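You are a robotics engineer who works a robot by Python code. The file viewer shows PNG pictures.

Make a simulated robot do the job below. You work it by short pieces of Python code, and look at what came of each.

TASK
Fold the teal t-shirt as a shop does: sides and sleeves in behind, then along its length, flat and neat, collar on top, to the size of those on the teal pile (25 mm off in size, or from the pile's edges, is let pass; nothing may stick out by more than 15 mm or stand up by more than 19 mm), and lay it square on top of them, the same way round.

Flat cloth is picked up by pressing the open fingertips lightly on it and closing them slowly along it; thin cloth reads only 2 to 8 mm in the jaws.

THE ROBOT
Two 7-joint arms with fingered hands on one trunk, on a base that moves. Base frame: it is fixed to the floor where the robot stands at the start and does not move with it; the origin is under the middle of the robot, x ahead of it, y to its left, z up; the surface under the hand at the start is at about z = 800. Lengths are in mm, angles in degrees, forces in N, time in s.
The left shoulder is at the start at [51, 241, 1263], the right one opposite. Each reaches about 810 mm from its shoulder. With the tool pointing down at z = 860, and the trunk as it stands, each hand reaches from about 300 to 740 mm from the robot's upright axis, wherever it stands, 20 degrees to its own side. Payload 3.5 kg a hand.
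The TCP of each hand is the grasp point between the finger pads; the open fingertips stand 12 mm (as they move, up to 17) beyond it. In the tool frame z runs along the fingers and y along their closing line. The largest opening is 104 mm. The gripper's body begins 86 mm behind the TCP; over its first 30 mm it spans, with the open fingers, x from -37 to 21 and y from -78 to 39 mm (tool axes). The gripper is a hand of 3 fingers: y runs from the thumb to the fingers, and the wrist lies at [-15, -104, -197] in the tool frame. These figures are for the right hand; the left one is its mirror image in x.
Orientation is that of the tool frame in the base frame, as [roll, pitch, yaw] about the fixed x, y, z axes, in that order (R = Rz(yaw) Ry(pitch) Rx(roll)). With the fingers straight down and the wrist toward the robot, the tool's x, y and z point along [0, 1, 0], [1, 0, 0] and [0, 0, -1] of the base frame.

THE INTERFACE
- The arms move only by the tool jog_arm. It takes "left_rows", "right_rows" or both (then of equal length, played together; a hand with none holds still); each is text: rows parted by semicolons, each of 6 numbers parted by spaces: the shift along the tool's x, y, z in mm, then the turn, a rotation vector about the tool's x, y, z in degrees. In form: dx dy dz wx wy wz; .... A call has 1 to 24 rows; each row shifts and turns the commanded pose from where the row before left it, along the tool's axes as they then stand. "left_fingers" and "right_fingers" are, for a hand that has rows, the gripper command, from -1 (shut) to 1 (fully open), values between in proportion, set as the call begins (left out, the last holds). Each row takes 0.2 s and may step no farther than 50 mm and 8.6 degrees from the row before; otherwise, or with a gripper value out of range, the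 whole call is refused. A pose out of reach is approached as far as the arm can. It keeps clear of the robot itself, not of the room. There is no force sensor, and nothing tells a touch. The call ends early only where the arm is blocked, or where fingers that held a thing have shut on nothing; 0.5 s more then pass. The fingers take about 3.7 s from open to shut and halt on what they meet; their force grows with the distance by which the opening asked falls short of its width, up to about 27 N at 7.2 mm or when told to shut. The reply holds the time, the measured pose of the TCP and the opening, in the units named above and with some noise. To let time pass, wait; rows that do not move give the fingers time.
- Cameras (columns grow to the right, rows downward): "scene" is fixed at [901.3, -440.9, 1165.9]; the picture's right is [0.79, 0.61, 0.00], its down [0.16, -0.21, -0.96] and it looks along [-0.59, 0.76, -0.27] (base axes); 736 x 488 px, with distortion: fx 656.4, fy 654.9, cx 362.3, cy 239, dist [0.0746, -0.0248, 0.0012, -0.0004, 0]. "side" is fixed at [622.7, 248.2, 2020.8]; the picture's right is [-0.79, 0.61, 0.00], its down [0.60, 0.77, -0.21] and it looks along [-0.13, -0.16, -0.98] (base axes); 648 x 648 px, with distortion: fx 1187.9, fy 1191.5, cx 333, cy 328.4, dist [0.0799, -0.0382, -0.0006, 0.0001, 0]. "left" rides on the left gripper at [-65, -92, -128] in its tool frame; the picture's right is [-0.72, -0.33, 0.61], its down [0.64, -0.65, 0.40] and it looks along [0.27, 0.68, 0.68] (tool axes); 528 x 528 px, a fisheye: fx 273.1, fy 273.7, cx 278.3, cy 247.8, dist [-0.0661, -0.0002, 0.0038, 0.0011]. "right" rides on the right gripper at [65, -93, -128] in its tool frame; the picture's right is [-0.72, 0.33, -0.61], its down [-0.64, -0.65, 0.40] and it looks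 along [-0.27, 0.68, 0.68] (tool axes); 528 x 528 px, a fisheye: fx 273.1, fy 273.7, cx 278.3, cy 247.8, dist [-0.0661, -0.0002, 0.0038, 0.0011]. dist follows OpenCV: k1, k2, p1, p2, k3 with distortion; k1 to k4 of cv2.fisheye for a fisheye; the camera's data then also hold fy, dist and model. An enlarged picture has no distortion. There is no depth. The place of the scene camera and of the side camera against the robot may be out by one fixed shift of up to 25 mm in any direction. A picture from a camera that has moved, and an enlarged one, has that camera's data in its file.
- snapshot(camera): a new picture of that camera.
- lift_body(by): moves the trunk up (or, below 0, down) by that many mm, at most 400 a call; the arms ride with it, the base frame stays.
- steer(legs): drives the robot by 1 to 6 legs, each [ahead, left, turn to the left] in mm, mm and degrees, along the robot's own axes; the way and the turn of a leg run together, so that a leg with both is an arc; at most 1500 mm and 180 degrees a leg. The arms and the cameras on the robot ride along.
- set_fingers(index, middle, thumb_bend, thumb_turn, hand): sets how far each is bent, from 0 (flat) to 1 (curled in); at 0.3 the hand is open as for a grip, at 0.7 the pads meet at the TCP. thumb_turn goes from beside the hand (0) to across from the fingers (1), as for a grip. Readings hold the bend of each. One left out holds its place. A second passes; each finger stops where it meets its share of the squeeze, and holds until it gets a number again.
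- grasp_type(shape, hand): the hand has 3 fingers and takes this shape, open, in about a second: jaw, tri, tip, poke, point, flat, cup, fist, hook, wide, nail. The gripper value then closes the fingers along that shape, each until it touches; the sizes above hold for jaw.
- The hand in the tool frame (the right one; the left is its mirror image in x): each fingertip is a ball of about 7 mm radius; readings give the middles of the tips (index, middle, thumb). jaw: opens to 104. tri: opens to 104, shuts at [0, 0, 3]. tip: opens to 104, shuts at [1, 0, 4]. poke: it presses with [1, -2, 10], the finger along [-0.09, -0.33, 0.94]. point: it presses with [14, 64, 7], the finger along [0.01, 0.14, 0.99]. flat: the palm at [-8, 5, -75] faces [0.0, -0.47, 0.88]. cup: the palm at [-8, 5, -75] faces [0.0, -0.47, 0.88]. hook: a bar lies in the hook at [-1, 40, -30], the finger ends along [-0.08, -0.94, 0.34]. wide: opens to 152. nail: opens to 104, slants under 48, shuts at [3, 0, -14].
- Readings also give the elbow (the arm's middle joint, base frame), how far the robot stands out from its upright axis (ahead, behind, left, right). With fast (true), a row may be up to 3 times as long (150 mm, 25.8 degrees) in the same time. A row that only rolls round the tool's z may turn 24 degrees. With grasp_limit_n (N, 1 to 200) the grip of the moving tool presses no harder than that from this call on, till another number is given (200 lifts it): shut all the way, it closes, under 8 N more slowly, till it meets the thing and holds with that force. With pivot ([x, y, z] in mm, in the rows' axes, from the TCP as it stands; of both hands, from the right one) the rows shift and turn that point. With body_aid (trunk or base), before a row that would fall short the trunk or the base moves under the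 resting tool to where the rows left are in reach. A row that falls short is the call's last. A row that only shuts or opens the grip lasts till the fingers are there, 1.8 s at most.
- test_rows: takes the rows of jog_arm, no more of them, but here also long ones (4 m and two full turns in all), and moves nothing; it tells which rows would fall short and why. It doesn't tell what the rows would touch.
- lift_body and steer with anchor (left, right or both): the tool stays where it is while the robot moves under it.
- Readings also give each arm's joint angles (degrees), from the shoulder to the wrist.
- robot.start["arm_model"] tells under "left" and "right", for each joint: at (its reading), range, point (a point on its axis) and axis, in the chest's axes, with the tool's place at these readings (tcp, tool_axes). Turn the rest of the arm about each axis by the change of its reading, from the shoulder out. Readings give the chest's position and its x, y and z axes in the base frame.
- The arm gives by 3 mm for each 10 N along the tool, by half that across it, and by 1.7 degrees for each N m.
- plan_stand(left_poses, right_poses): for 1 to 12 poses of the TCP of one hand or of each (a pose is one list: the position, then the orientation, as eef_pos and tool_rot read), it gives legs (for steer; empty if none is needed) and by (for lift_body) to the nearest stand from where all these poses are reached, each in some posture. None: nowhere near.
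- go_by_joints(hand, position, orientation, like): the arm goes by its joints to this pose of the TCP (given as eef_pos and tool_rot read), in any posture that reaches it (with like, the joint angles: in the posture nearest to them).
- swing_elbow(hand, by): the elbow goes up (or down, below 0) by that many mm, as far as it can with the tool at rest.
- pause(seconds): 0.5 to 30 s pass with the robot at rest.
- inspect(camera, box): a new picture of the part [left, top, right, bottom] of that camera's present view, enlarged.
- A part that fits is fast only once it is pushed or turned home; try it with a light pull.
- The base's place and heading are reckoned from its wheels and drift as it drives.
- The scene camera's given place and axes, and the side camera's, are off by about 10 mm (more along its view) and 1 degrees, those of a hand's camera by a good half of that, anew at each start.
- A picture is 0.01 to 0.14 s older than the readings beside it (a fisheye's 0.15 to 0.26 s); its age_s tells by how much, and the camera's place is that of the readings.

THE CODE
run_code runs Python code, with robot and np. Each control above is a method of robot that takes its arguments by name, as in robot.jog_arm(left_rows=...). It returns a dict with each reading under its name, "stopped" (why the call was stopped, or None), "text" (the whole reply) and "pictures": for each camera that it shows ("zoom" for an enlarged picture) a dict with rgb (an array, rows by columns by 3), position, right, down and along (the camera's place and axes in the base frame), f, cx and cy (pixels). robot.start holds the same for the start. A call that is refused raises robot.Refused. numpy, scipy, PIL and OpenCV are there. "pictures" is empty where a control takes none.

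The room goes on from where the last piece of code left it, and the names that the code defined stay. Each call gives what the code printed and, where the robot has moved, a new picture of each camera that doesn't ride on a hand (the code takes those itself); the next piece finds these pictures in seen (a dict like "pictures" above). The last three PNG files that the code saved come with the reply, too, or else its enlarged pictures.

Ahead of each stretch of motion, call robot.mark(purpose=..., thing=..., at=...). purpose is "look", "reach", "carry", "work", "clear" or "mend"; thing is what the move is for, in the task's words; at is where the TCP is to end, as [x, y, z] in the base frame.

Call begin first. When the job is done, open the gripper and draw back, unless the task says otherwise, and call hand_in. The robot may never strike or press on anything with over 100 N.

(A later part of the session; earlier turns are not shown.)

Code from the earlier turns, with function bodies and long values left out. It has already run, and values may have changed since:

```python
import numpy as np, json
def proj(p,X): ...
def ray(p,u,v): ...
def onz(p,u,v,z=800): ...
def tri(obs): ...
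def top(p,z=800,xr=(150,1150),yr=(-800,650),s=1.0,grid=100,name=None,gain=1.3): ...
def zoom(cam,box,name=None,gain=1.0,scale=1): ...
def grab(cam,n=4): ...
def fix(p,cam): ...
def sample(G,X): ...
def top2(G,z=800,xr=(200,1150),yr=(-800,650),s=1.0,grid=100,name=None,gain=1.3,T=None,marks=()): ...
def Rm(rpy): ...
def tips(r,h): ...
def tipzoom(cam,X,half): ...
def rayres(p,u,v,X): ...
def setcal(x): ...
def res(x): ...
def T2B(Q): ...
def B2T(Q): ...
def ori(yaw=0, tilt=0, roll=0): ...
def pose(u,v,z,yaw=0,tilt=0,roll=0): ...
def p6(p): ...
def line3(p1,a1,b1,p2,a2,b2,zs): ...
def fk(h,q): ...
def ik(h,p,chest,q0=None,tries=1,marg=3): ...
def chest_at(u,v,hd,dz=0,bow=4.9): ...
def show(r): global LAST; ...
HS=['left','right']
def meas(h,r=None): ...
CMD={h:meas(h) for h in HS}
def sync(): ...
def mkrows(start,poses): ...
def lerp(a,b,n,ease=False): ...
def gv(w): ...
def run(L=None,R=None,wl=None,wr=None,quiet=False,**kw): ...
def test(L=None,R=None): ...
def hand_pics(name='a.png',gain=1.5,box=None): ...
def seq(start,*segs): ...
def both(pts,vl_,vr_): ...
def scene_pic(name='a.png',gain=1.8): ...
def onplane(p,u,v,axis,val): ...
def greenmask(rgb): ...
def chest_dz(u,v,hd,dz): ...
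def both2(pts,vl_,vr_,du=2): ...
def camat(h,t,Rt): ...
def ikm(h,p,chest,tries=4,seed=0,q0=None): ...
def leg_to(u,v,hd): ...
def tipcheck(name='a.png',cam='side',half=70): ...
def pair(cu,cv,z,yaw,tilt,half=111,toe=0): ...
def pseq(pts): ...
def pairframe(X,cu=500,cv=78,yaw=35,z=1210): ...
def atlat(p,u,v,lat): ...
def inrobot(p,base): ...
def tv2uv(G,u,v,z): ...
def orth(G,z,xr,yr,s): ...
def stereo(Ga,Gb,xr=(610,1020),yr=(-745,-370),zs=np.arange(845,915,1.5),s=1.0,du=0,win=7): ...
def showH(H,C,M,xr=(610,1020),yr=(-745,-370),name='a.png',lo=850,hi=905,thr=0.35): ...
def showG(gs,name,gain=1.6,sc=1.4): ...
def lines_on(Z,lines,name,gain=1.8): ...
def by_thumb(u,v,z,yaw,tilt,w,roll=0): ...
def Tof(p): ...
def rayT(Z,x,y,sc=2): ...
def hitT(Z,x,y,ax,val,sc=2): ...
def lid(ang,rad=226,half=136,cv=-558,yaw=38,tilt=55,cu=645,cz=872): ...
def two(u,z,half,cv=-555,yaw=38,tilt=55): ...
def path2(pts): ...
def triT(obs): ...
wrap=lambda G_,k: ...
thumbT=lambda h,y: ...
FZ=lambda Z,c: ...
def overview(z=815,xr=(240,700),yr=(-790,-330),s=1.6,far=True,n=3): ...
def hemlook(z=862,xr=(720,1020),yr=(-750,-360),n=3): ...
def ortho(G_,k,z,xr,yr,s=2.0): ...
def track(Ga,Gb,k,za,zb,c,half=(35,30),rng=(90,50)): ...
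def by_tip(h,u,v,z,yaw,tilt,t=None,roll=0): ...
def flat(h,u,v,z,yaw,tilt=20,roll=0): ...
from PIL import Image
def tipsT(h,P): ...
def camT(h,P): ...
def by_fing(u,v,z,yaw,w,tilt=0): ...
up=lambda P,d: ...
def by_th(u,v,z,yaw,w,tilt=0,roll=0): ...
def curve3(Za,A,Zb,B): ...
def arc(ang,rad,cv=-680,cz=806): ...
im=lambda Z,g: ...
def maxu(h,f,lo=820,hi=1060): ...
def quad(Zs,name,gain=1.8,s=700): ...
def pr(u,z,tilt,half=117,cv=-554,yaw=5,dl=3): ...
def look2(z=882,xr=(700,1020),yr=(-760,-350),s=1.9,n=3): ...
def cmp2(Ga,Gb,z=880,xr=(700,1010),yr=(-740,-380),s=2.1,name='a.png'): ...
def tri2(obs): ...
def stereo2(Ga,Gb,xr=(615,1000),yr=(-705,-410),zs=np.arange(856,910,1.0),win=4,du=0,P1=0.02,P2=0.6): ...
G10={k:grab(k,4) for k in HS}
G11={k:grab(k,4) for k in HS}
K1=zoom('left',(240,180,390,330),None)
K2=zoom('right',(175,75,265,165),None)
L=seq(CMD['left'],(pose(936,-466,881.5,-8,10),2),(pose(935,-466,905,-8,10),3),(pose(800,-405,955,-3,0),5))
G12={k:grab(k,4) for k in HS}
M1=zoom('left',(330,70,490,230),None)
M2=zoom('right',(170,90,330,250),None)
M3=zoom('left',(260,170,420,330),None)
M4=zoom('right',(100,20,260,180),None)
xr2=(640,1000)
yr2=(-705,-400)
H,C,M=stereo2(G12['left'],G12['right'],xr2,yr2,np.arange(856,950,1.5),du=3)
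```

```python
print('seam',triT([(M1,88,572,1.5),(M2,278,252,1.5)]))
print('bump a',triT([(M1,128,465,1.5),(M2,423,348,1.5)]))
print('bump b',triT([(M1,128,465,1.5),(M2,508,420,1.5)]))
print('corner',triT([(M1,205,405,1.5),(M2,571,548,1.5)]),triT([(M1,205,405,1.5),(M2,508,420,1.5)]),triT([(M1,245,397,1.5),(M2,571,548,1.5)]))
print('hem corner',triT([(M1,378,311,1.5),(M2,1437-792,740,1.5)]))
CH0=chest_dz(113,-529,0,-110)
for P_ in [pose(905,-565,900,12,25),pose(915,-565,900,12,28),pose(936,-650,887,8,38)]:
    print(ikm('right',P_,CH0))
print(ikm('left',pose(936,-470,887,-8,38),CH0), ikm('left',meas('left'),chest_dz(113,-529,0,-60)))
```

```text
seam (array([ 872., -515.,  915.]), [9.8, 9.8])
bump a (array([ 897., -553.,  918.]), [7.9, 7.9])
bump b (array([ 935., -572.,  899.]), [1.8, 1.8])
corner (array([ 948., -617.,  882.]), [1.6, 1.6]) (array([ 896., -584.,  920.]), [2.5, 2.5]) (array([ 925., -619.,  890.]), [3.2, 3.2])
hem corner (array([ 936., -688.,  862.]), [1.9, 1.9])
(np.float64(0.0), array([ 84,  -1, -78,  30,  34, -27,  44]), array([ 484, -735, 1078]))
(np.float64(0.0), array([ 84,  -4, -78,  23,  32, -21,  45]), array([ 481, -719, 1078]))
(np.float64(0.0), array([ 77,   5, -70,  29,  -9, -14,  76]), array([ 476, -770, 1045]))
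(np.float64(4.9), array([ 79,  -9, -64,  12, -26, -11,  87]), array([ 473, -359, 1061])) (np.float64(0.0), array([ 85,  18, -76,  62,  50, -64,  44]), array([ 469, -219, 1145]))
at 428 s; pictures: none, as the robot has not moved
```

```python
robot.mark(purpose='mend',thing='teal t-shirt (lay the left shoulder back)',at=[float(x) for x in T2B([935,-467,886])])
L=seq(CMD['left'],(pose(880,-432,942,-6,10),5),(pose(936,-460,914,-8,20),5))
test(L,None)
r=run(L,None)
G13={k:grab(k,3) for k in HS}
Image.fromarray(np.hstack([np.array(top2(G13[k],z=885,xr=(600,1020),yr=(-760,-350),s=1.9,grid=50,T=T2B,name=None,gain=1.8)) for k in HS])).save('a.png')
showG([G13],'b.png',gain=1.6,sc=1.5)
```

```text
every row is in reach
left fingertips at the last pose, as now bent (base frame): [[970.0, -382.0, 911.0], [976.0, -360.0, 910.0], [969.0, -372.0, 909.0]]
left T [ 935.2 -459.1  913.6] rot [160.1, -0.1, 87.2] w 0.0 q [58.9, 28.7, -34.0, 57.6, 16.0, -45.4, 33.3] elb [ 525. -294. 1052.] tips [[-9.0, -4.3, 1.8], [12.2, 0.9, 5.0], [1.0, -4.8, 3.0]]
right T [ 716.1 -692.4  936.3] rot [170.1, 0.0, 110.9] w 96.0 q [59.4, -5.6, -40.3, 67.4, 26.0, -64.2, 4.9] elb [ 332. -825. 1037.] tips [[11.8, 96.6, -24.7], [-10.2, 105.9, -19.6], [40.2, 57.0, -46.4]]
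stopped None t 429.9 base [156.2, -514.8, -17.2] chest [ 155. -545. 1205.] bow 7.3 [-299.0, 455.0]
at 430 s; pictures: scene, side, a.png, b.png
```

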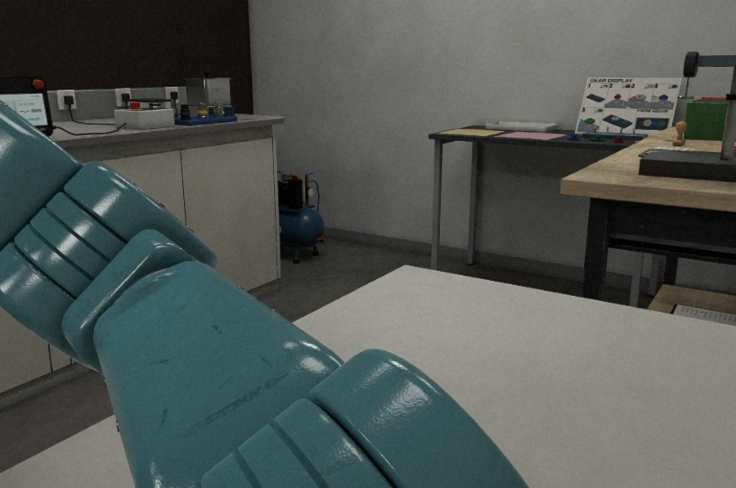

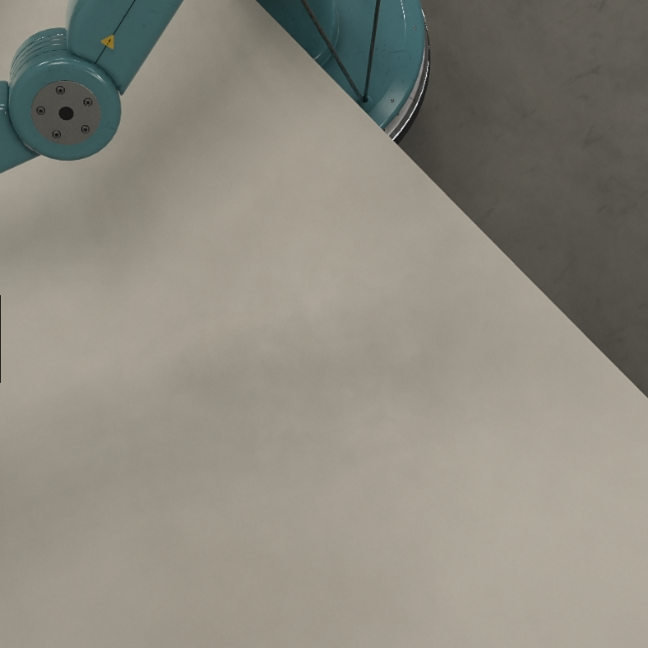

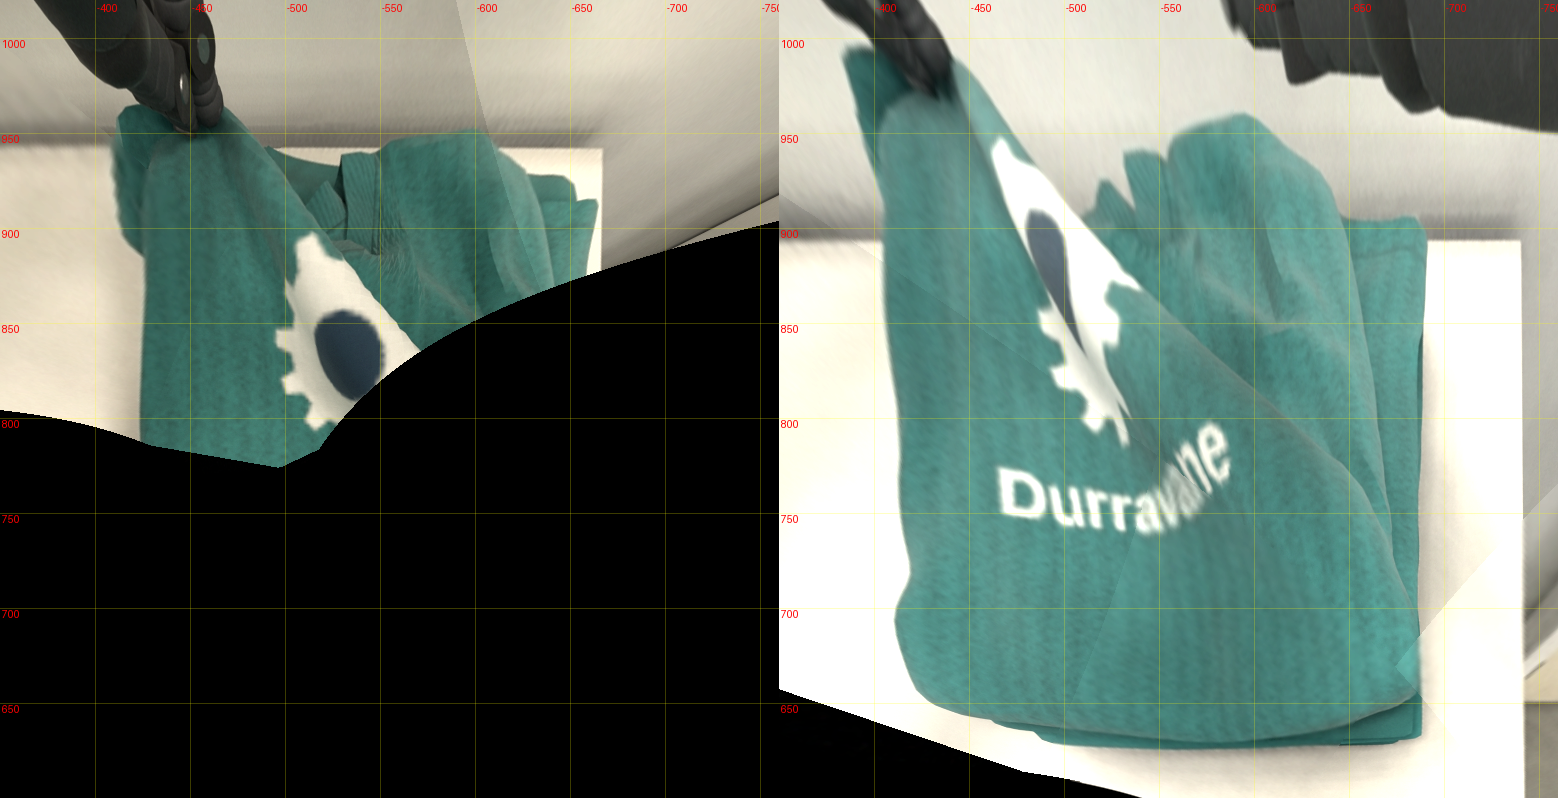

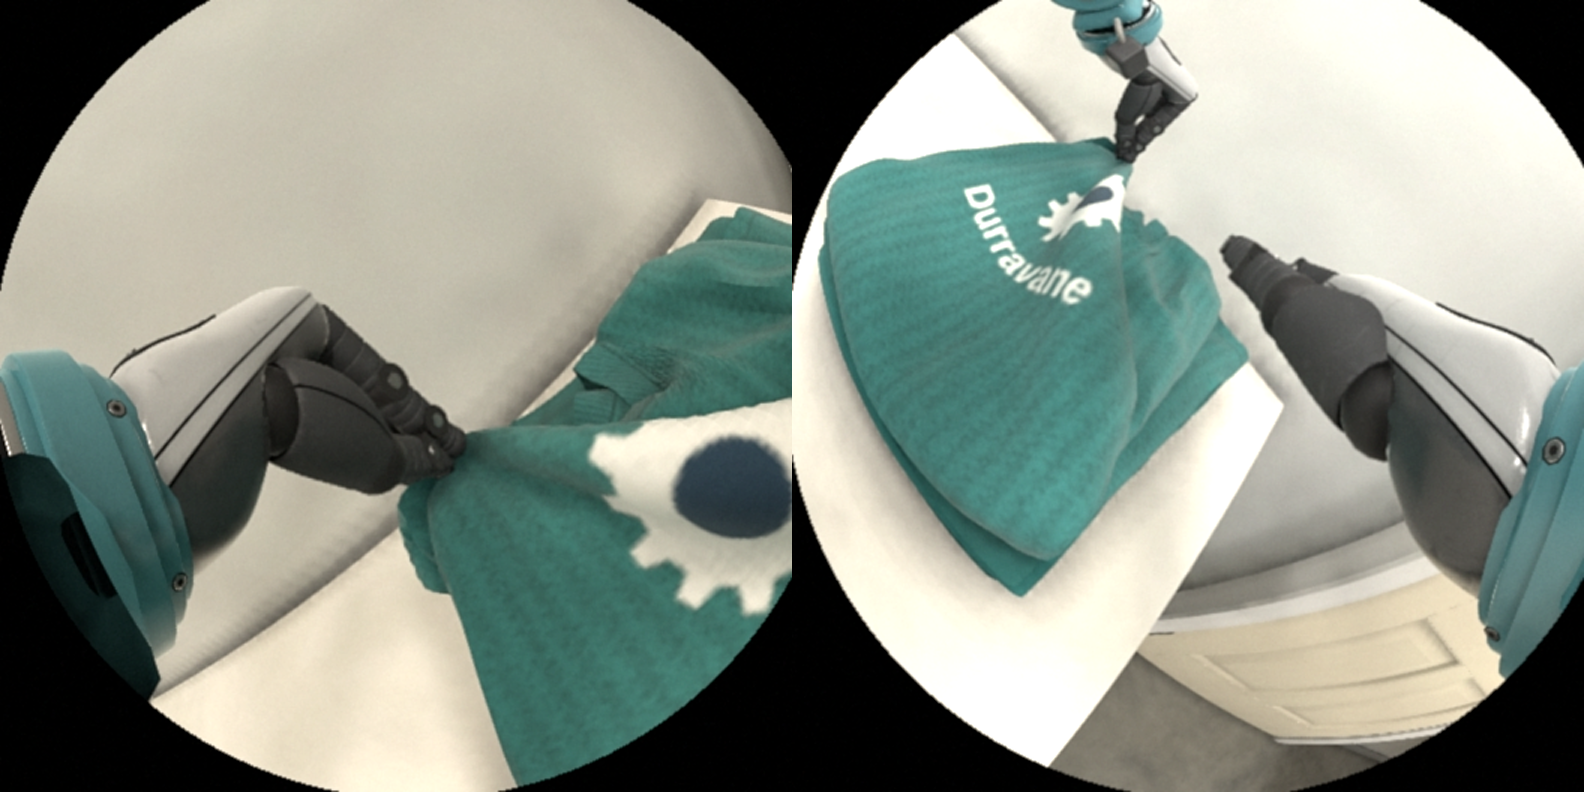

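```python
N1=zoom('left',(330,130,500,300),None); N2=zoom('right',(190,100,320,230),None)
quad([N1,N2],'a.png',gain=2.1,s=792)
CHa=chest_dz(115,-530,-1,-60); CHb=chest_dz(115,-530,-1,-110)
print('L hold',ikm('left',pose(895,-450,920,-22,30),CHa),ikm('left',pose(895,-450,920,-22,30),CHb))
for u,t,y in [(885,10,25),(892,12,25),(895,15,22),(900,18,22)]:
    print('R pinch',u,t,ikm('right',pose(u,-572,888,y,t),CHb),camT('right',pose(u,-572,888,y,t)))
print(camT('left',pose(895,-450,920,-22,30)))
for u in (925,930,935):
    print(u,ikm('left',pose(u,-468,884,-12,40),CHb),ikm('right',pose(u,-648,884,8,40),CHb))
```

```text
L hold (np.float64(0.0), array([ 75,  10, -70,  36,  51, -14,  14]), array([ 468, -271, 1095])) (np.float64(0.0), array([ 77,  17, -66,  53,  39, -26,  26]), array([ 478, -235, 1050]))
R pinch 885 10 (np.float64(13.3), array([ 88,  -9, -63,  11,  68, -37, -11]), array([ 482, -707, 1105])) [ 755. -561.  998.]
R pinch 892 12 (np.float64(14.8), array([ 88,  -8, -66,  11,  72, -34, -12]), array([ 482, -708, 1103])) [ 759. -562.  994.]
R pinch 895 15 (np.float64(9.1), array([ 87,  -9, -61,  11,  63, -31,  -8]), array([ 481, -706, 1099])) [ 758. -557.  988.]
R pinch 900 18 (np.float64(7.5), array([ 86,  -8, -63,  12,  67, -27,  -9]), array([ 480, -708, 1095])) [ 758. -559.  981.]
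[ 737. -456.  985.]
925 (np.float64(0.0), array([ 75,   4, -70,  34, -19, -17,  84]), array([ 477, -300, 1033])) (np.float64(0.0), array([ 74,   7, -68,  36, -18, -18,  82]), array([ 467, -788, 1030]))
930 (np.float64(0.0), array([ 76,   2, -70,  29, -22, -14,  87]), array([ 479, -312, 1038])) (np.float64(0.0), array([ 75,   5, -68,  32, -20, -15,  84]), array([ 469, -777, 1035]))
935 (np.float64(0.0), array([ 77,  -1, -68,  22, -29, -11,  92]), array([ 479, -329, 1045])) (np.float64(0.0), array([ 76,   2, -67,  26, -24, -12,  88]), array([ 472, -763, 1041]))
at 430 s; pictures: a.png
```

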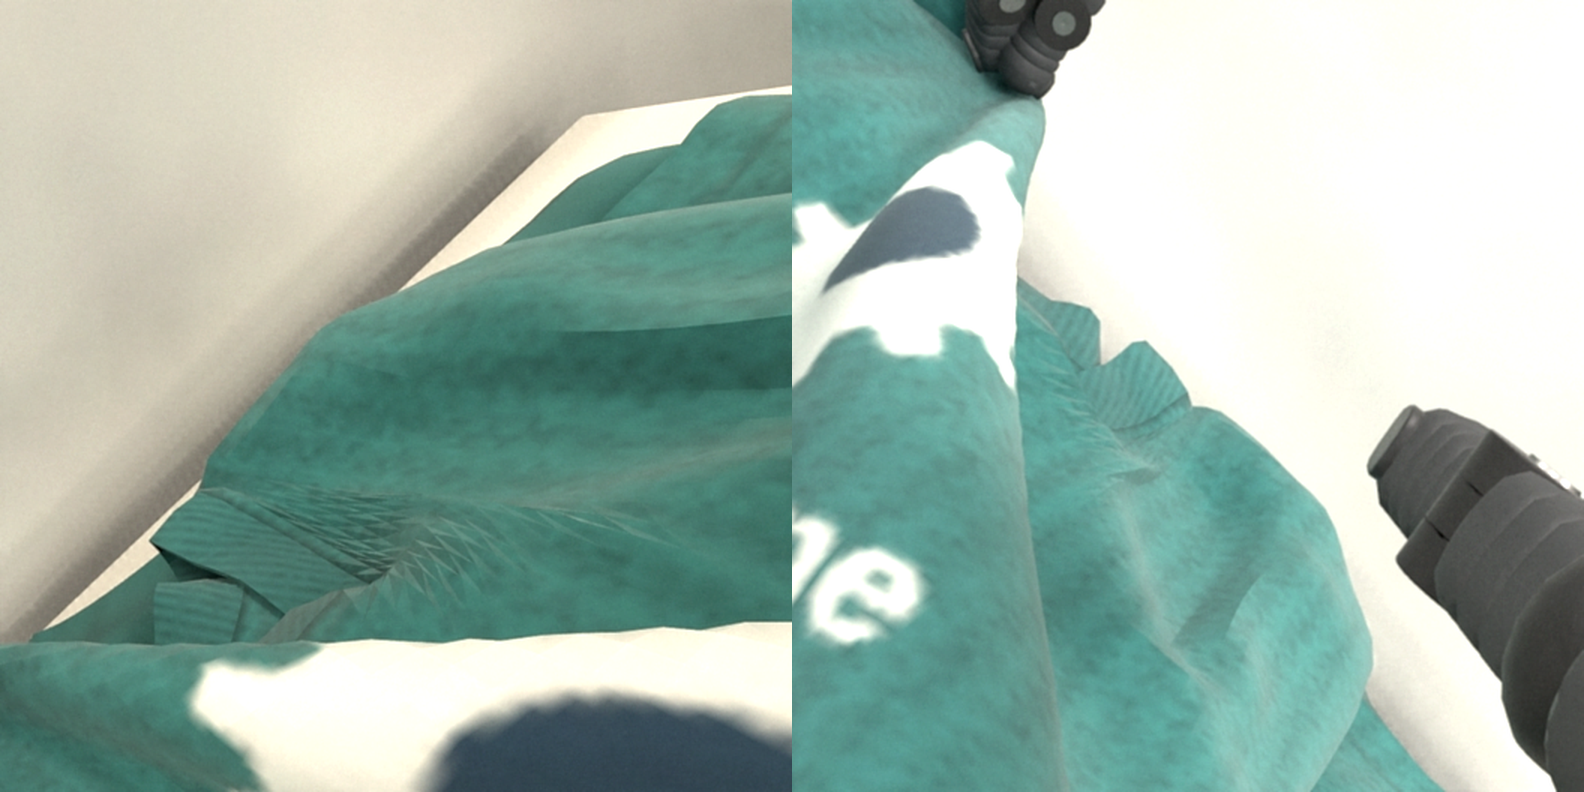

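```python
CHc=chest_dz(113,-490,3,-110); CHd=chest_dz(113,-490,3,-60)
PL=pose(875,-450,925,-28,32)
print(ikm('left',PL,CHd),ikm('left',PL,CHc),camT('left',PL))
for u,t,y in [(892,11,15),(897,13,15),(902,15,15)]:
    print('R pinch',u,t,ikm('right',pose(u,-585,888,y,t),CHc),camT('right',pose(u,-585,888,y,t)))
```

```text
(np.float64(0.0), array([ 76,  -1, -70,  26,  88, -11, -27]), array([ 452, -265, 1101])) (np.float64(0.0), array([ 81,   9, -73,  48,  50, -19,  18]), array([ 467, -213, 1061])) [ 716. -439.  985.]
R pinch 892 11 (np.float64(0.0), array([ 82,   9, -62,  35,  49, -43,  15]), array([ 498, -731, 1076])) [ 764. -552.  996.]
R pinch 897 13 (np.float64(0.0), array([ 81,   9, -59,  35,  46, -41,  15]), array([ 496, -731, 1071])) [ 766. -553.  992.]
R pinch 902 15 (np.float64(0.0), array([ 81,   9, -61,  35,  46, -38,  16]), array([ 496, -733, 1070])) [ 767. -554.  988.]
at 430 s; pictures: none, as the robot has not moved
```

```python
robot.mark(purpose='mend',thing='teal t-shirt (take the right shoulder too)',at=[float(x) for x in T2B([900,-585,888])])
r=robot.grasp_type(shape='jaw',hand='right'); LAST=r
L=seq(CMD['left'],(PL,5)); R=seq(CMD['right'],(pose(735,-665,945,15,13),5))
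test(L,R)
r=run(L,R,wr=44,quiet=True)
lg=leg_to(112,-490,3); print(lg)
r=robot.steer(legs=[lg],anchor='both'); LAST=r; sync(); show(r)
print(B2T([r['robot x, y, heading'][0],r['robot x, y, heading'][1],0]))
G14={k:grab(k,3) for k in HS}
Image.fromarray(np.hstack([np.array(top2(G14[k],z=885,xr=(600,1020),yr=(-760,-350),s=1.9,grid=50,T=T2B,name=None,gain=1.8)) for k in HS])).save('a.png')
showG([G14],'b.png',gain=1.6,sc=1.5)
```

```text
every row is in reach
left fingertips at the last pose, as now bent (base frame): [[906.0, -376.0, 921.0], [920.0, -358.0, 921.0], [909.0, -367.0, 920.0]]
right fingertips at the last pose, as now bent (base frame): [[848.0, -570.0, 958.0], [855.0, -585.0, 957.0], [742.0, -608.0, 930.0]]
[-3.5317742960269323, 37.0258468484533, 25.369999999999997]
left T [ 873.6 -439.4  924.8] rot [148.0, 0.2, 67.7] w 0.0 q [73.6, -1.6, -59.7, 27.2, 77.7, -14.3, -26.8] elb [ 446. -259. 1094.] tips [[-9.0, -4.3, 1.8], [12.2, 0.9, 5.0], [1.0, -4.8, 3.0]]
right T [ 736.7 -657.4  945.2] rot [166.8, 0.0, 111.1] w 43.7 q [46.3, 33.8, -33.0, 101.3, 29.9, -68.4, 24.9] elb [ 389. -868. 1015.] tips [[5.6, 28.2, 3.9], [-11.7, 28.8, 4.6], [-0.5, -29.9, 3.4]]
stopped None t 436.8 base [159.2, -478.6, 9.3] chest [ 161. -487. 1205.] bow 7.4 [-299.0, 455.0]
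[ 115.42514546 -490.99861079    0.        ]
at 437 s; pictures: scene, side, a.png, b.png
```

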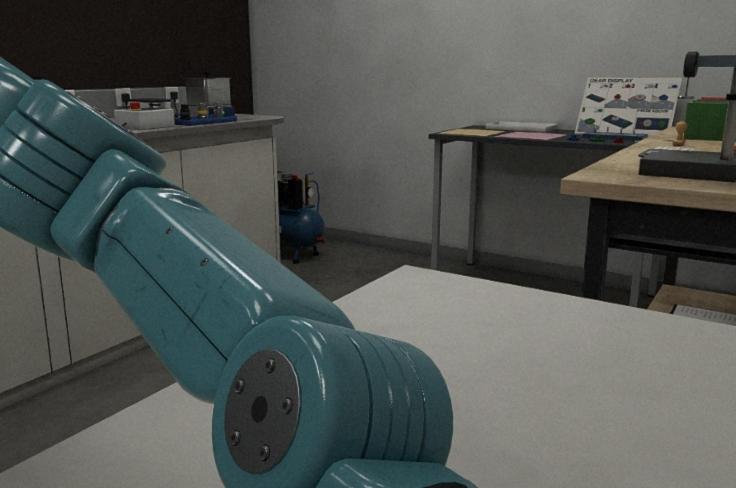

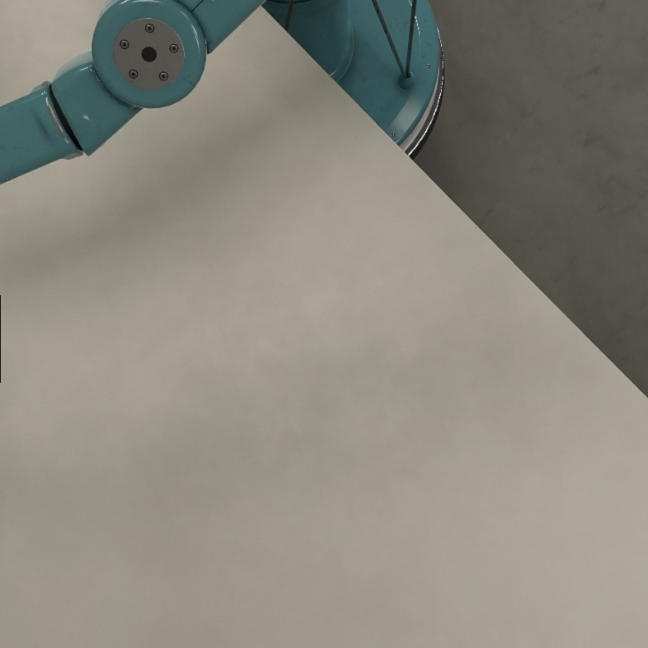

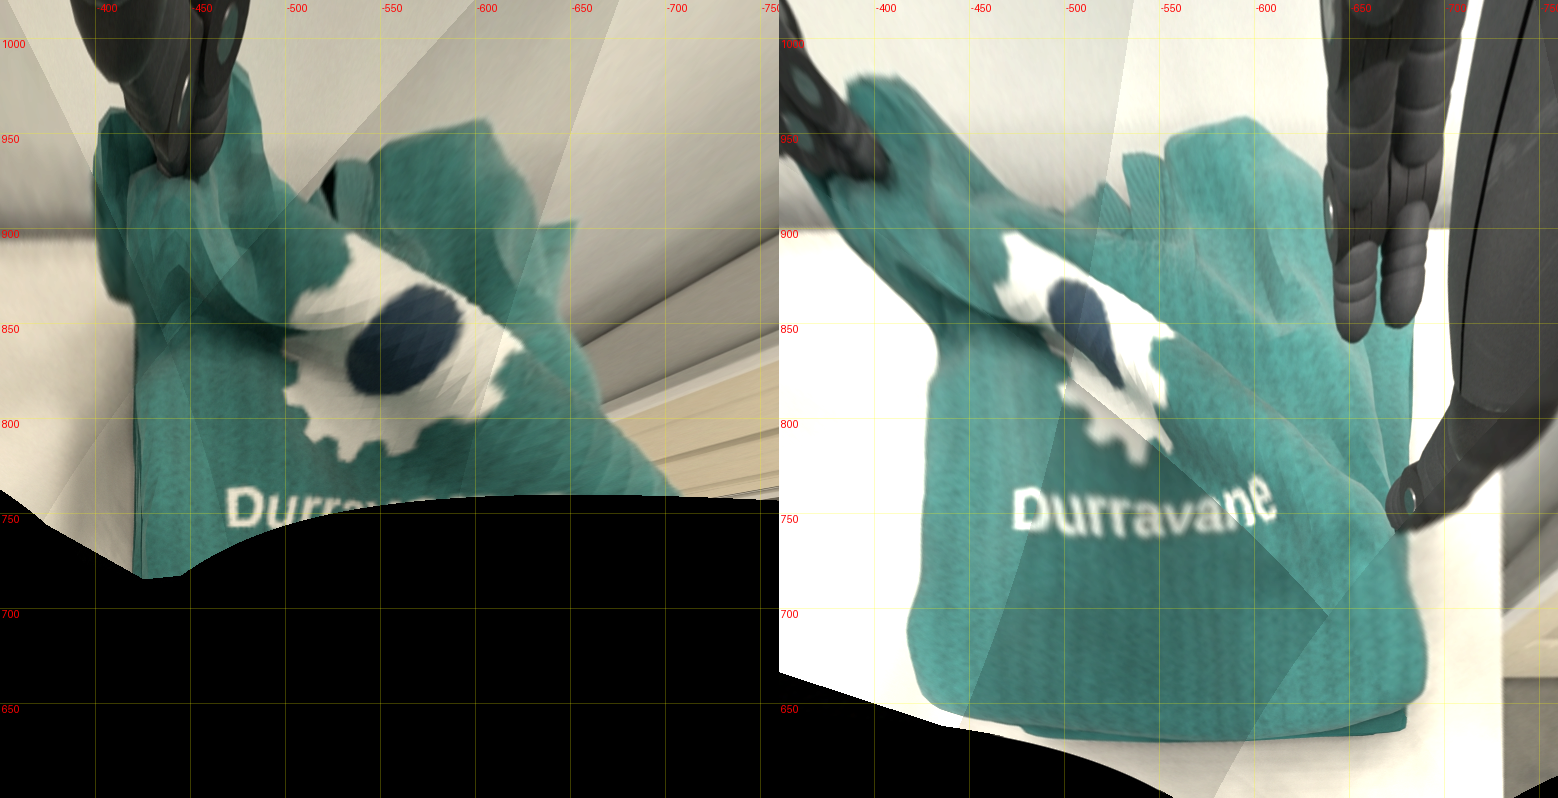

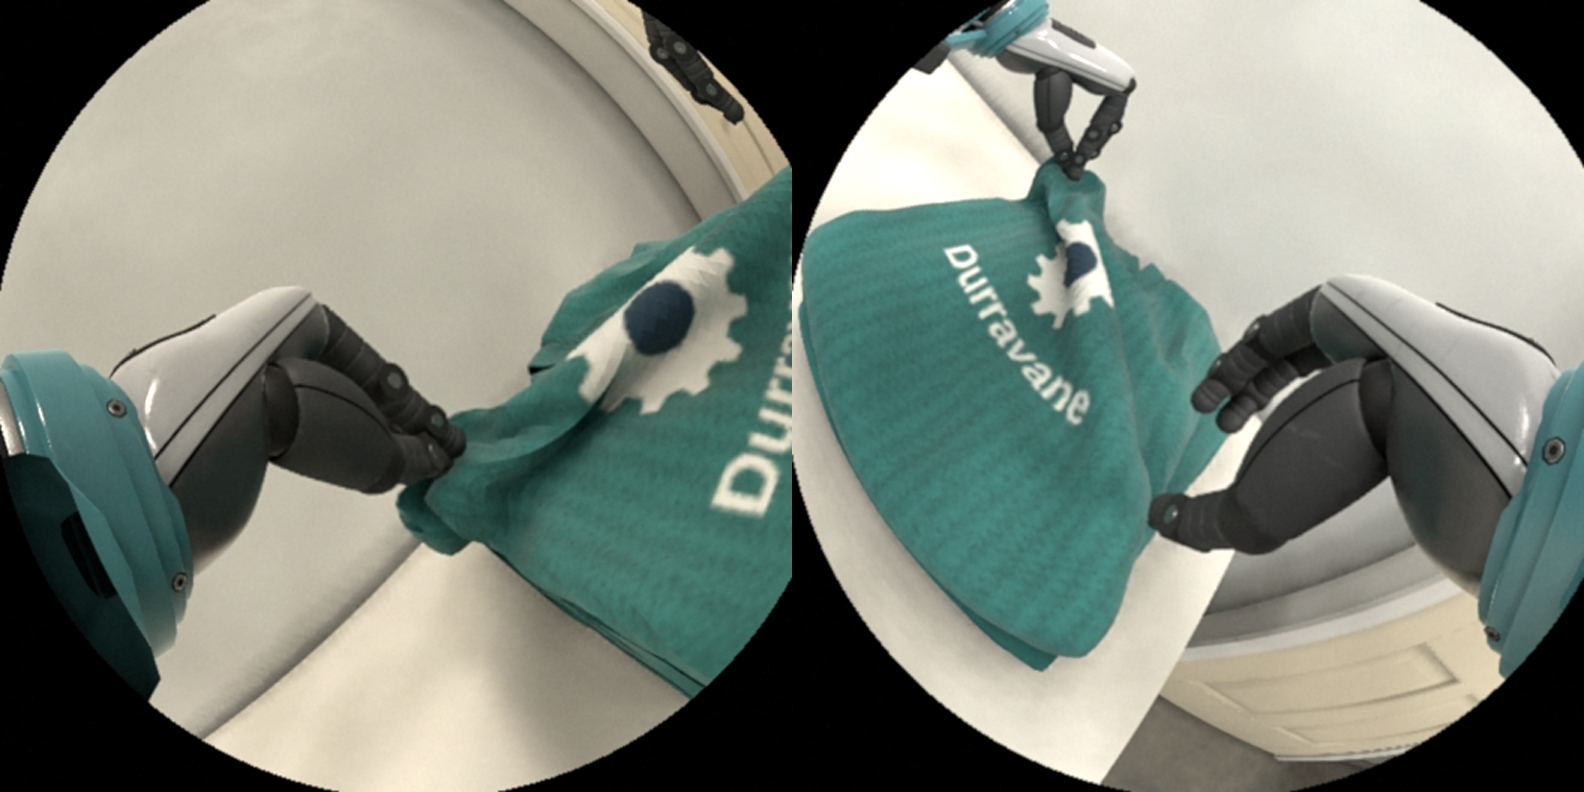

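```python
r=robot.lift_body(by=-48,anchor='both'); LAST=r; sync(); show(r)
PR=pose(903,-582,918,15,13)
R=seq(CMD['right'],(PR,6)); print(camT('left',CMD['left']),camT('right',PR),tipsT('right',PR))
test(None,R+[pose(905,-582,888,15,13)])
r=run(None,R)
G15={k:grab(k,3) for k in HS}
Image.fromarray(np.hstack([np.array(top2(G15[k],z=888,xr=(780,1020),yr=(-720,-400),s=2.4,grid=25,T=T2B,name=None,gain=1.8)) for k in HS])).save('a.png')
showG([G15],'b.png',gain=1.6,sc=1.5)
```

```text
left T [ 873.9 -439.3  925.8] rot [148.0, 0.2, 67.7] w 0.0 q [75.1, 6.9, -59.3, 49.3, 46.5, -24.1, 8.1] elb [ 458. -214. 1041.] tips [[-9.0, -4.3, 1.8], [12.2, 0.9, 5.0], [1.0, -4.8, 3.0]]
right T [ 736.8 -657.4  945.5] rot [166.8, 0.0, 111.1] w 43.7 q [52.0, 34.9, -30.7, 107.4, 32.9, -76.8, 26.1] elb [ 413. -872.  981.] tips [[5.6, 28.2, 3.9], [-11.7, 28.8, 4.6], [-0.5, -29.9, 3.4]]
stopped None t 438.4 base [159.1, -478.6, 9.4] chest [ 176. -487. 1157.] bow 9.8 [-251.0, 503.0]
[ 715. -430.  986.] [ 772. -550. 1022.] [[ 929. -569.  921.]
 [ 934. -586.  920.]
 [ 876. -590.  908.]]
every row is in reach
right fingertips at the last pose, as now bent (base frame): [[979.0, -483.0, 890.0], [985.0, -499.0, 890.0], [927.0, -508.0, 878.0]]
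left T [ 873.7 -439.7  925.2] rot [148.0, 0.2, 67.7] w 0.0 q [75.1, 6.9, -59.3, 49.3, 46.5, -24.0, 8.0] elb [ 459. -214. 1040.] tips [[-9.0, -4.3, 1.8], [12.2, 0.9, 5.0], [1.0, -4.8, 3.0]]
right T [ 902.4 -582.   917.4] rot [167.0, 0.1, 110.2] w 43.7 q [77.6, 6.4, -37.2, 40.1, 30.1, -50.3, 8.7] elb [ 500. -721. 1061.] tips [[5.6, 28.2, 3.9], [-11.7, 28.8, 4.6], [-0.5, -29.9, 3.4]]
stopped None t 440.0 base [159.1, -478.6, 9.3] chest [ 176. -487. 1157.] bow 9.8 [-251.0, 503.0]
at 440 s; pictures: scene, side, a.png, b.png
```

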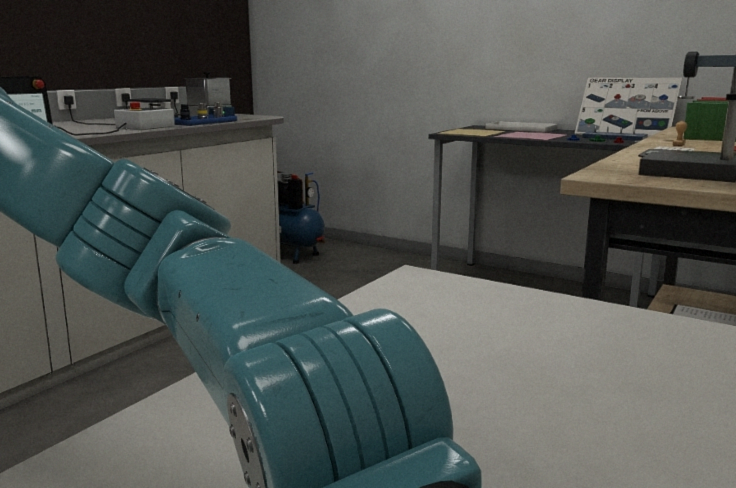

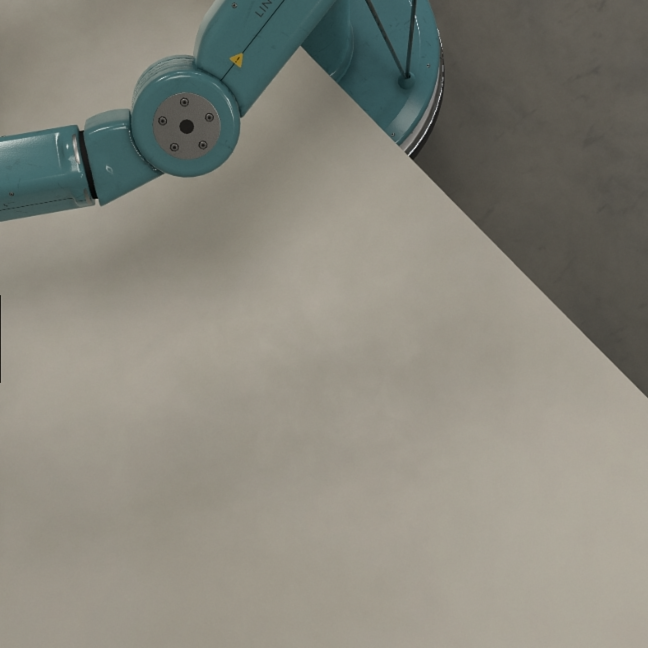

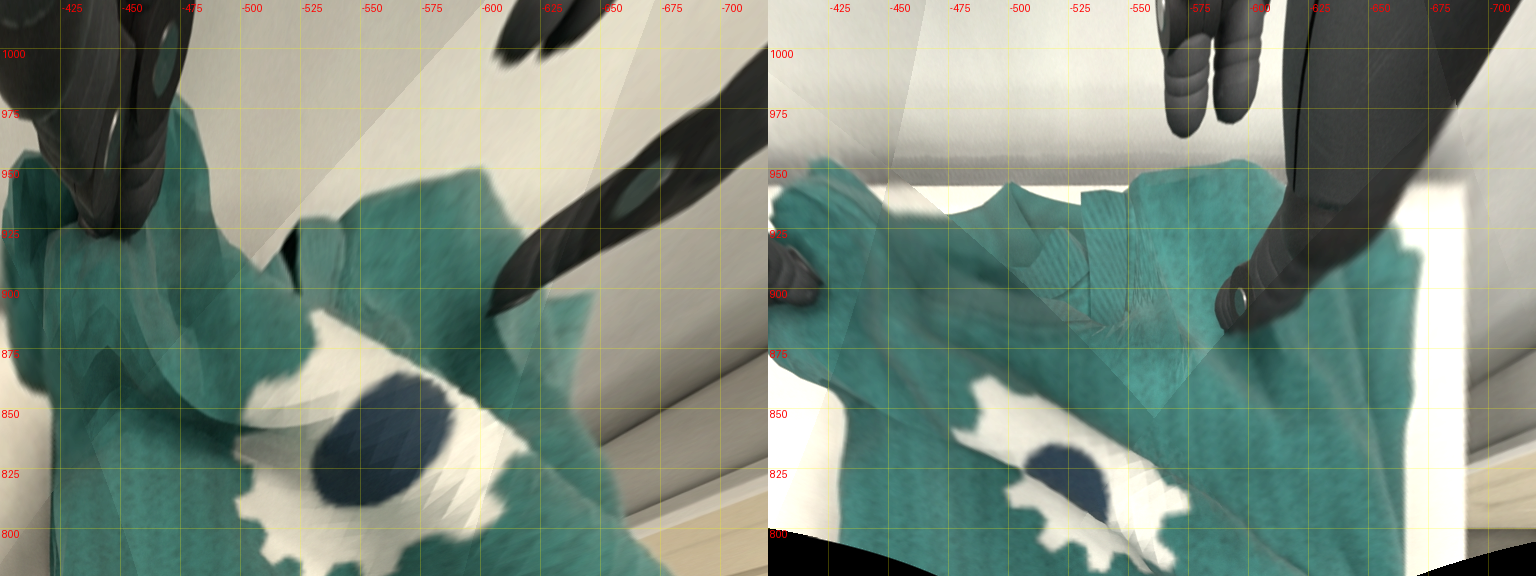

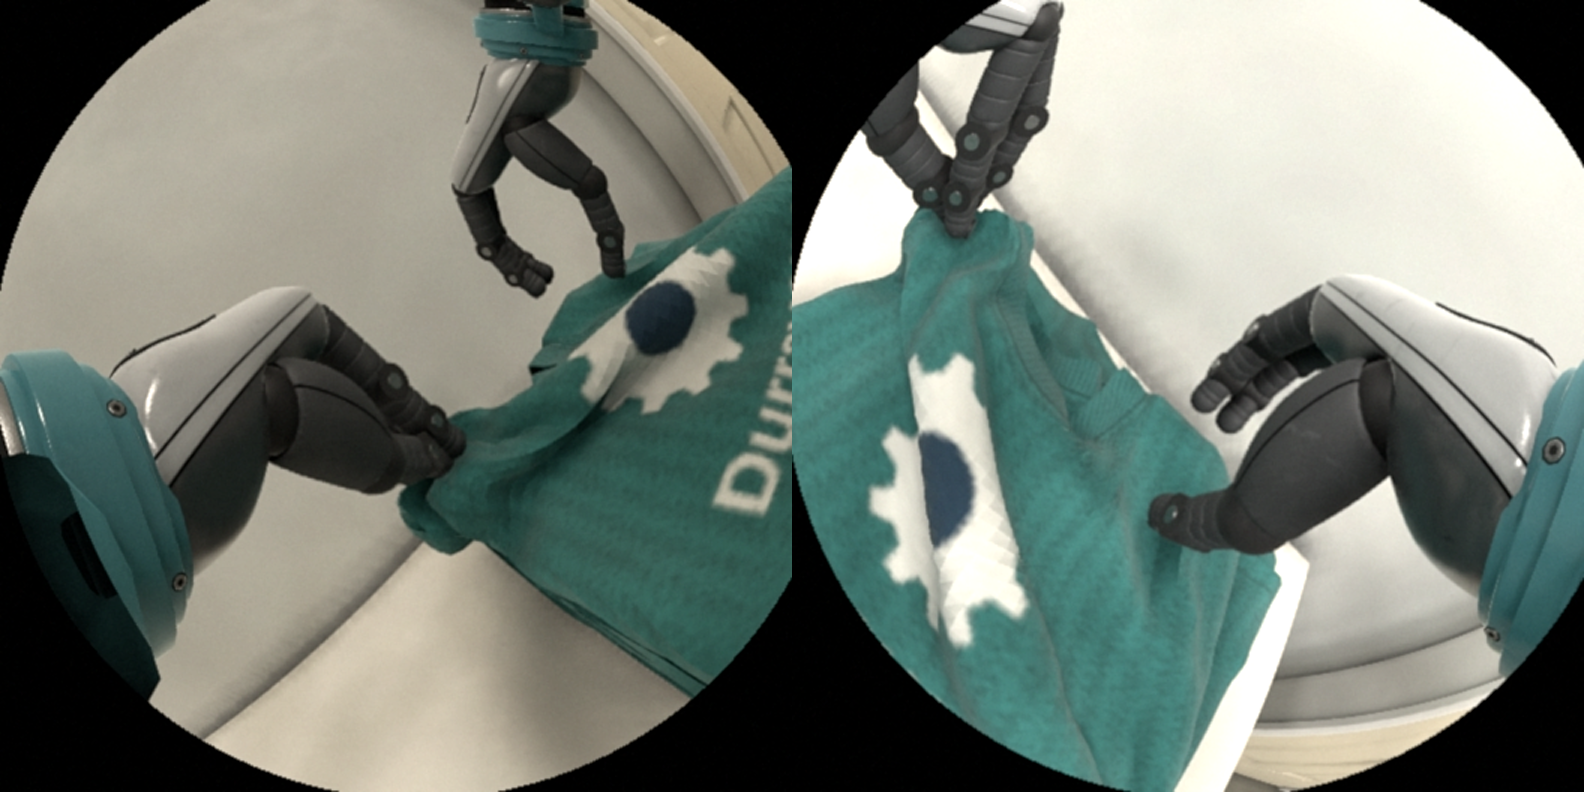

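```python
print(meas('left'));print(meas('right'))
import inspect as _i
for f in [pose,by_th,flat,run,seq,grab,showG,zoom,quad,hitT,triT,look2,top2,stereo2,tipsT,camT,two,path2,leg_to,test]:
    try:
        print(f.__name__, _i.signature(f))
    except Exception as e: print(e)
GL=grab('left',3);GR=grab('right',3)
showG([GL,GR],'b.png',gain=1.6,sc=1.5)
```

```text
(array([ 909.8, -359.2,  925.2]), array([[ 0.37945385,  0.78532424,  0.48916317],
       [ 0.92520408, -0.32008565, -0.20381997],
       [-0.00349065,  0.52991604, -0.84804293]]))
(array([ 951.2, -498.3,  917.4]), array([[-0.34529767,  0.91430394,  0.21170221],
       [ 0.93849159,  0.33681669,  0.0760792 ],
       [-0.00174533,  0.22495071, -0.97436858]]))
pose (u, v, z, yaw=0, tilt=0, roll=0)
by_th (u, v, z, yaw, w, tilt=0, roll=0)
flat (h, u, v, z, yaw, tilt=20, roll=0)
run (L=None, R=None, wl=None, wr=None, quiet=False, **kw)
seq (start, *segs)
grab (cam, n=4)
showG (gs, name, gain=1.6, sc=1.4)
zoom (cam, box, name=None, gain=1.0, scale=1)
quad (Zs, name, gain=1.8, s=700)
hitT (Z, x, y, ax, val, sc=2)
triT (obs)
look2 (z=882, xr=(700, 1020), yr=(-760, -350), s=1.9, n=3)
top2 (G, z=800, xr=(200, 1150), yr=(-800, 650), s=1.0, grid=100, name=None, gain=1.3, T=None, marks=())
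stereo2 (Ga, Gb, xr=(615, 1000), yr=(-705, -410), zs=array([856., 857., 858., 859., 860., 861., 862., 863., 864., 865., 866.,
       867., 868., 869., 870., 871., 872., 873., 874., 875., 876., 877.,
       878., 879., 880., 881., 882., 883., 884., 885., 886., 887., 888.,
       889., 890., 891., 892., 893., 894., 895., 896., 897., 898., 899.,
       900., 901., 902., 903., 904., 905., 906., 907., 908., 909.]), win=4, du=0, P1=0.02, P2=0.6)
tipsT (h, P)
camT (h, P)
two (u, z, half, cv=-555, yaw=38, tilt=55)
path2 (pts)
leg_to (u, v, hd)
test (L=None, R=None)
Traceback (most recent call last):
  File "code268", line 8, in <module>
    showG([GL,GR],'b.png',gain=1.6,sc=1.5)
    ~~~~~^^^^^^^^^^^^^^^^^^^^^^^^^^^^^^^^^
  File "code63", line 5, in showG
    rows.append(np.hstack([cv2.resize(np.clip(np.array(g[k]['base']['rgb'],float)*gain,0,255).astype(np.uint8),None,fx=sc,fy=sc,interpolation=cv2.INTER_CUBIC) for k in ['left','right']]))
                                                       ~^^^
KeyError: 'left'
at 440 s; pictures: 2214_zoom.png, 2215_zoom.png, 2216_zoom.png
```

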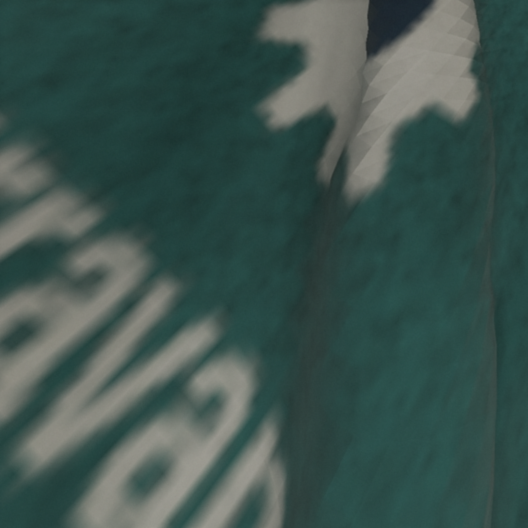

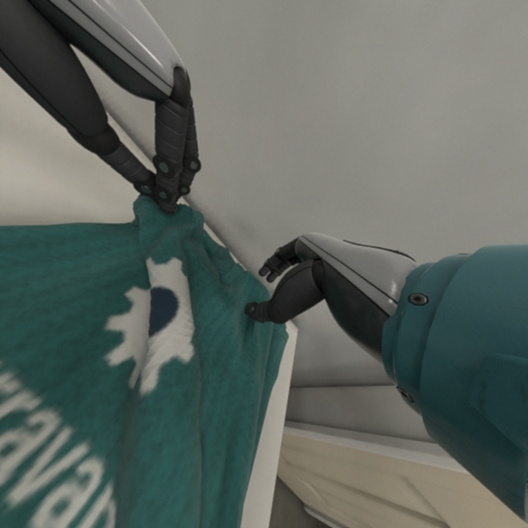

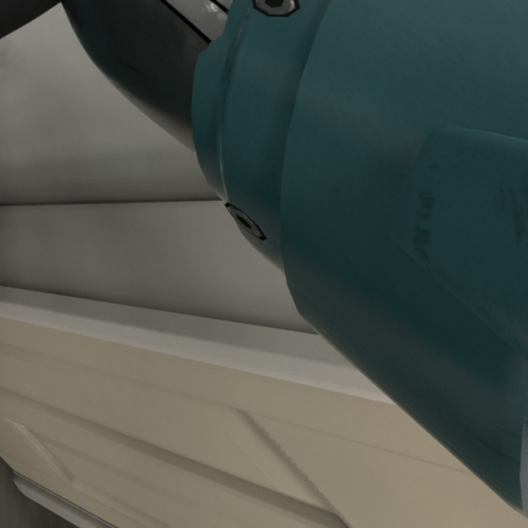

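```python
G={'left':GL,'right':GR}
showG([G],'b.png',gain=1.6,sc=1.5)
print(B2T(meas('left')[0]),B2T(meas('right')[0]))
print(tipsT('left',CMD['left']));print(tipsT('right',CMD['right']))
print(camT('left',CMD['left']),camT('right',CMD['right']))
print(LAST['text'][:1500])
```

```text
[ 873.73076059 -439.72177339  925.2       ] [ 902.42787635 -581.98647578  917.4       ]
[[ 867. -446.  922.]
 [ 883. -430.  922.]
 [ 872. -437.  921.]]
[[ 929. -569.  921.]
 [ 934. -586.  920.]
 [ 876. -590.  908.]]
[ 715. -430.  986.] [ 772. -550. 1022.]
clock: 440.0
left_eef_pos: [909.8, -359.2, 925.2]
left_tool_rot: [148.0, 0.2, 67.7]
left_gripper_width: 0.0
left_shape: jaw
left_bend: [0.72, 0.71, 0.7, 1.0]
left_fingertips: [[-9.0, -4.3, 1.8], [12.2, 0.9, 5.0], [1.0, -4.8, 3.0]]
left_joint angles: [75.1, 6.9, -59.3, 49.3, 46.5, -24.0, 8.0]
left_elbow: [476.0, -172.0, 1040.0]
right_eef_pos: [951.2, -498.3, 917.4]
right_tool_rot: [167.0, 0.1, 110.2]
right_gripper_width: 43.7
right_shape: jaw
right_bend: [0.53, 0.53, 0.53, 1.0]
right_fingertips: [[5.6, 28.2, 3.9], [-11.7, 28.8, 4.6], [-0.5, -29.9, 3.4]]
right_joint angles: [77.6, 6.4, -37.2, 40.1, 30.1, -50.3, 8.7]
right_elbow: [563.0, -673.0, 1061.0]
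right joints allow a turn about the tool's z of: [40.0, -20.0]
trunk travel left (down, up): [-251.0, 503.0]
robot x, y, heading: [159.1, -478.6, 9.3]
stands out: [840.0, 240.0, 330.0, 330.0]
chest position: [218.7, -469.0, 1156.8]
chest axes: [[0.9729, 0.1567, -0.17], [-0.159, 0.9873, 0.0002], [0.1679, 0.0268, 0.9854]]
at 440 s; pictures: b.png
```

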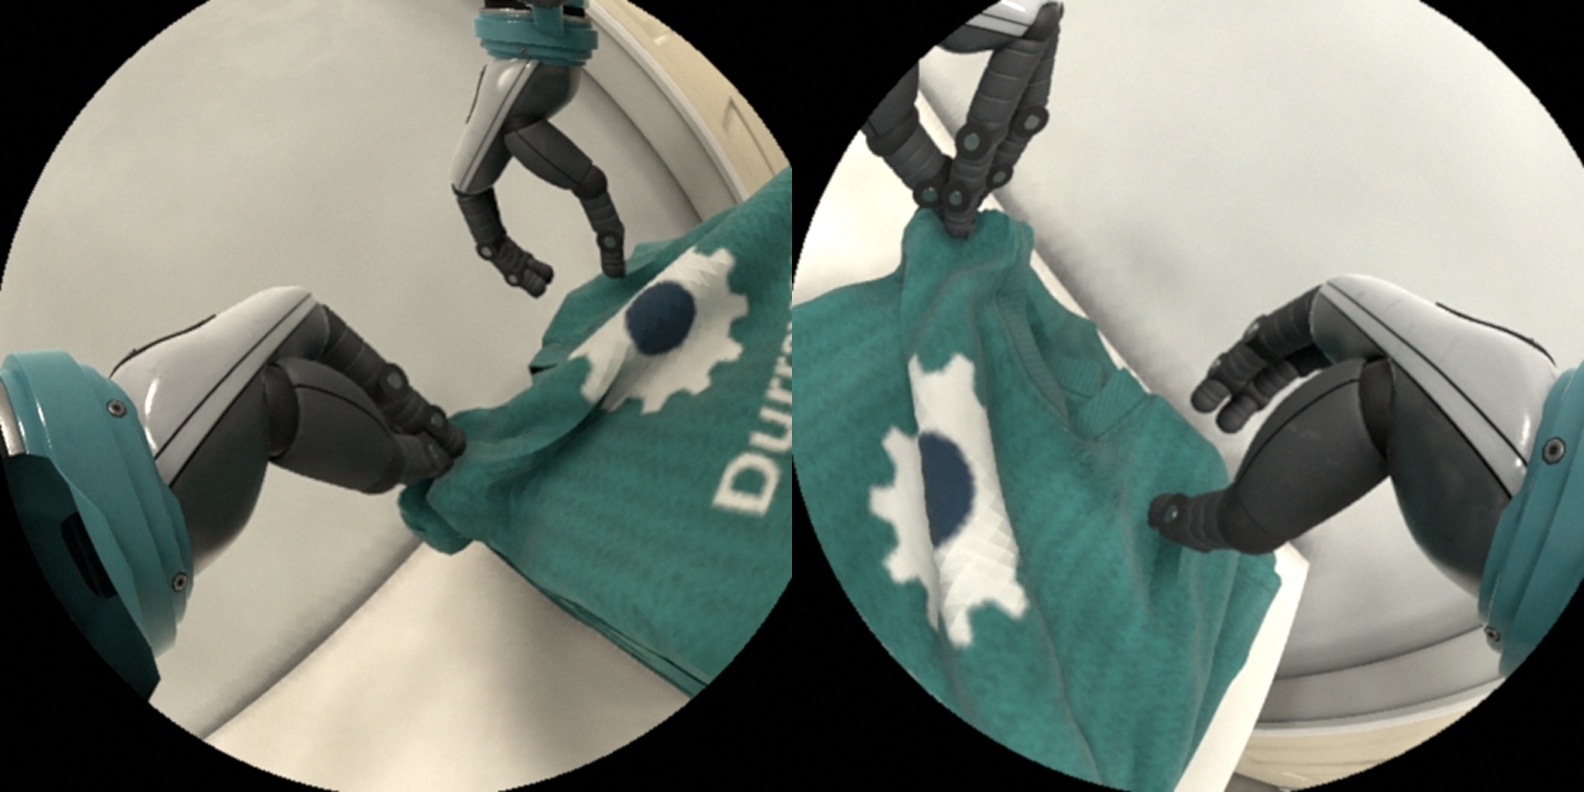

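```python
Z1=zoom('right',[160,230,330,400])
Z2=zoom('left',[300,130,470,300])
quad([Z1,Z2],'b.png',gain=1.8,s=792)
top2(G['right'],z=885,xr=(760,1020),yr=(-720,-400),s=2.5,grid=50,name='c.png',gain=1.8,T=T2B)
```

```text
at 440 s; pictures: b.png, c.png
```

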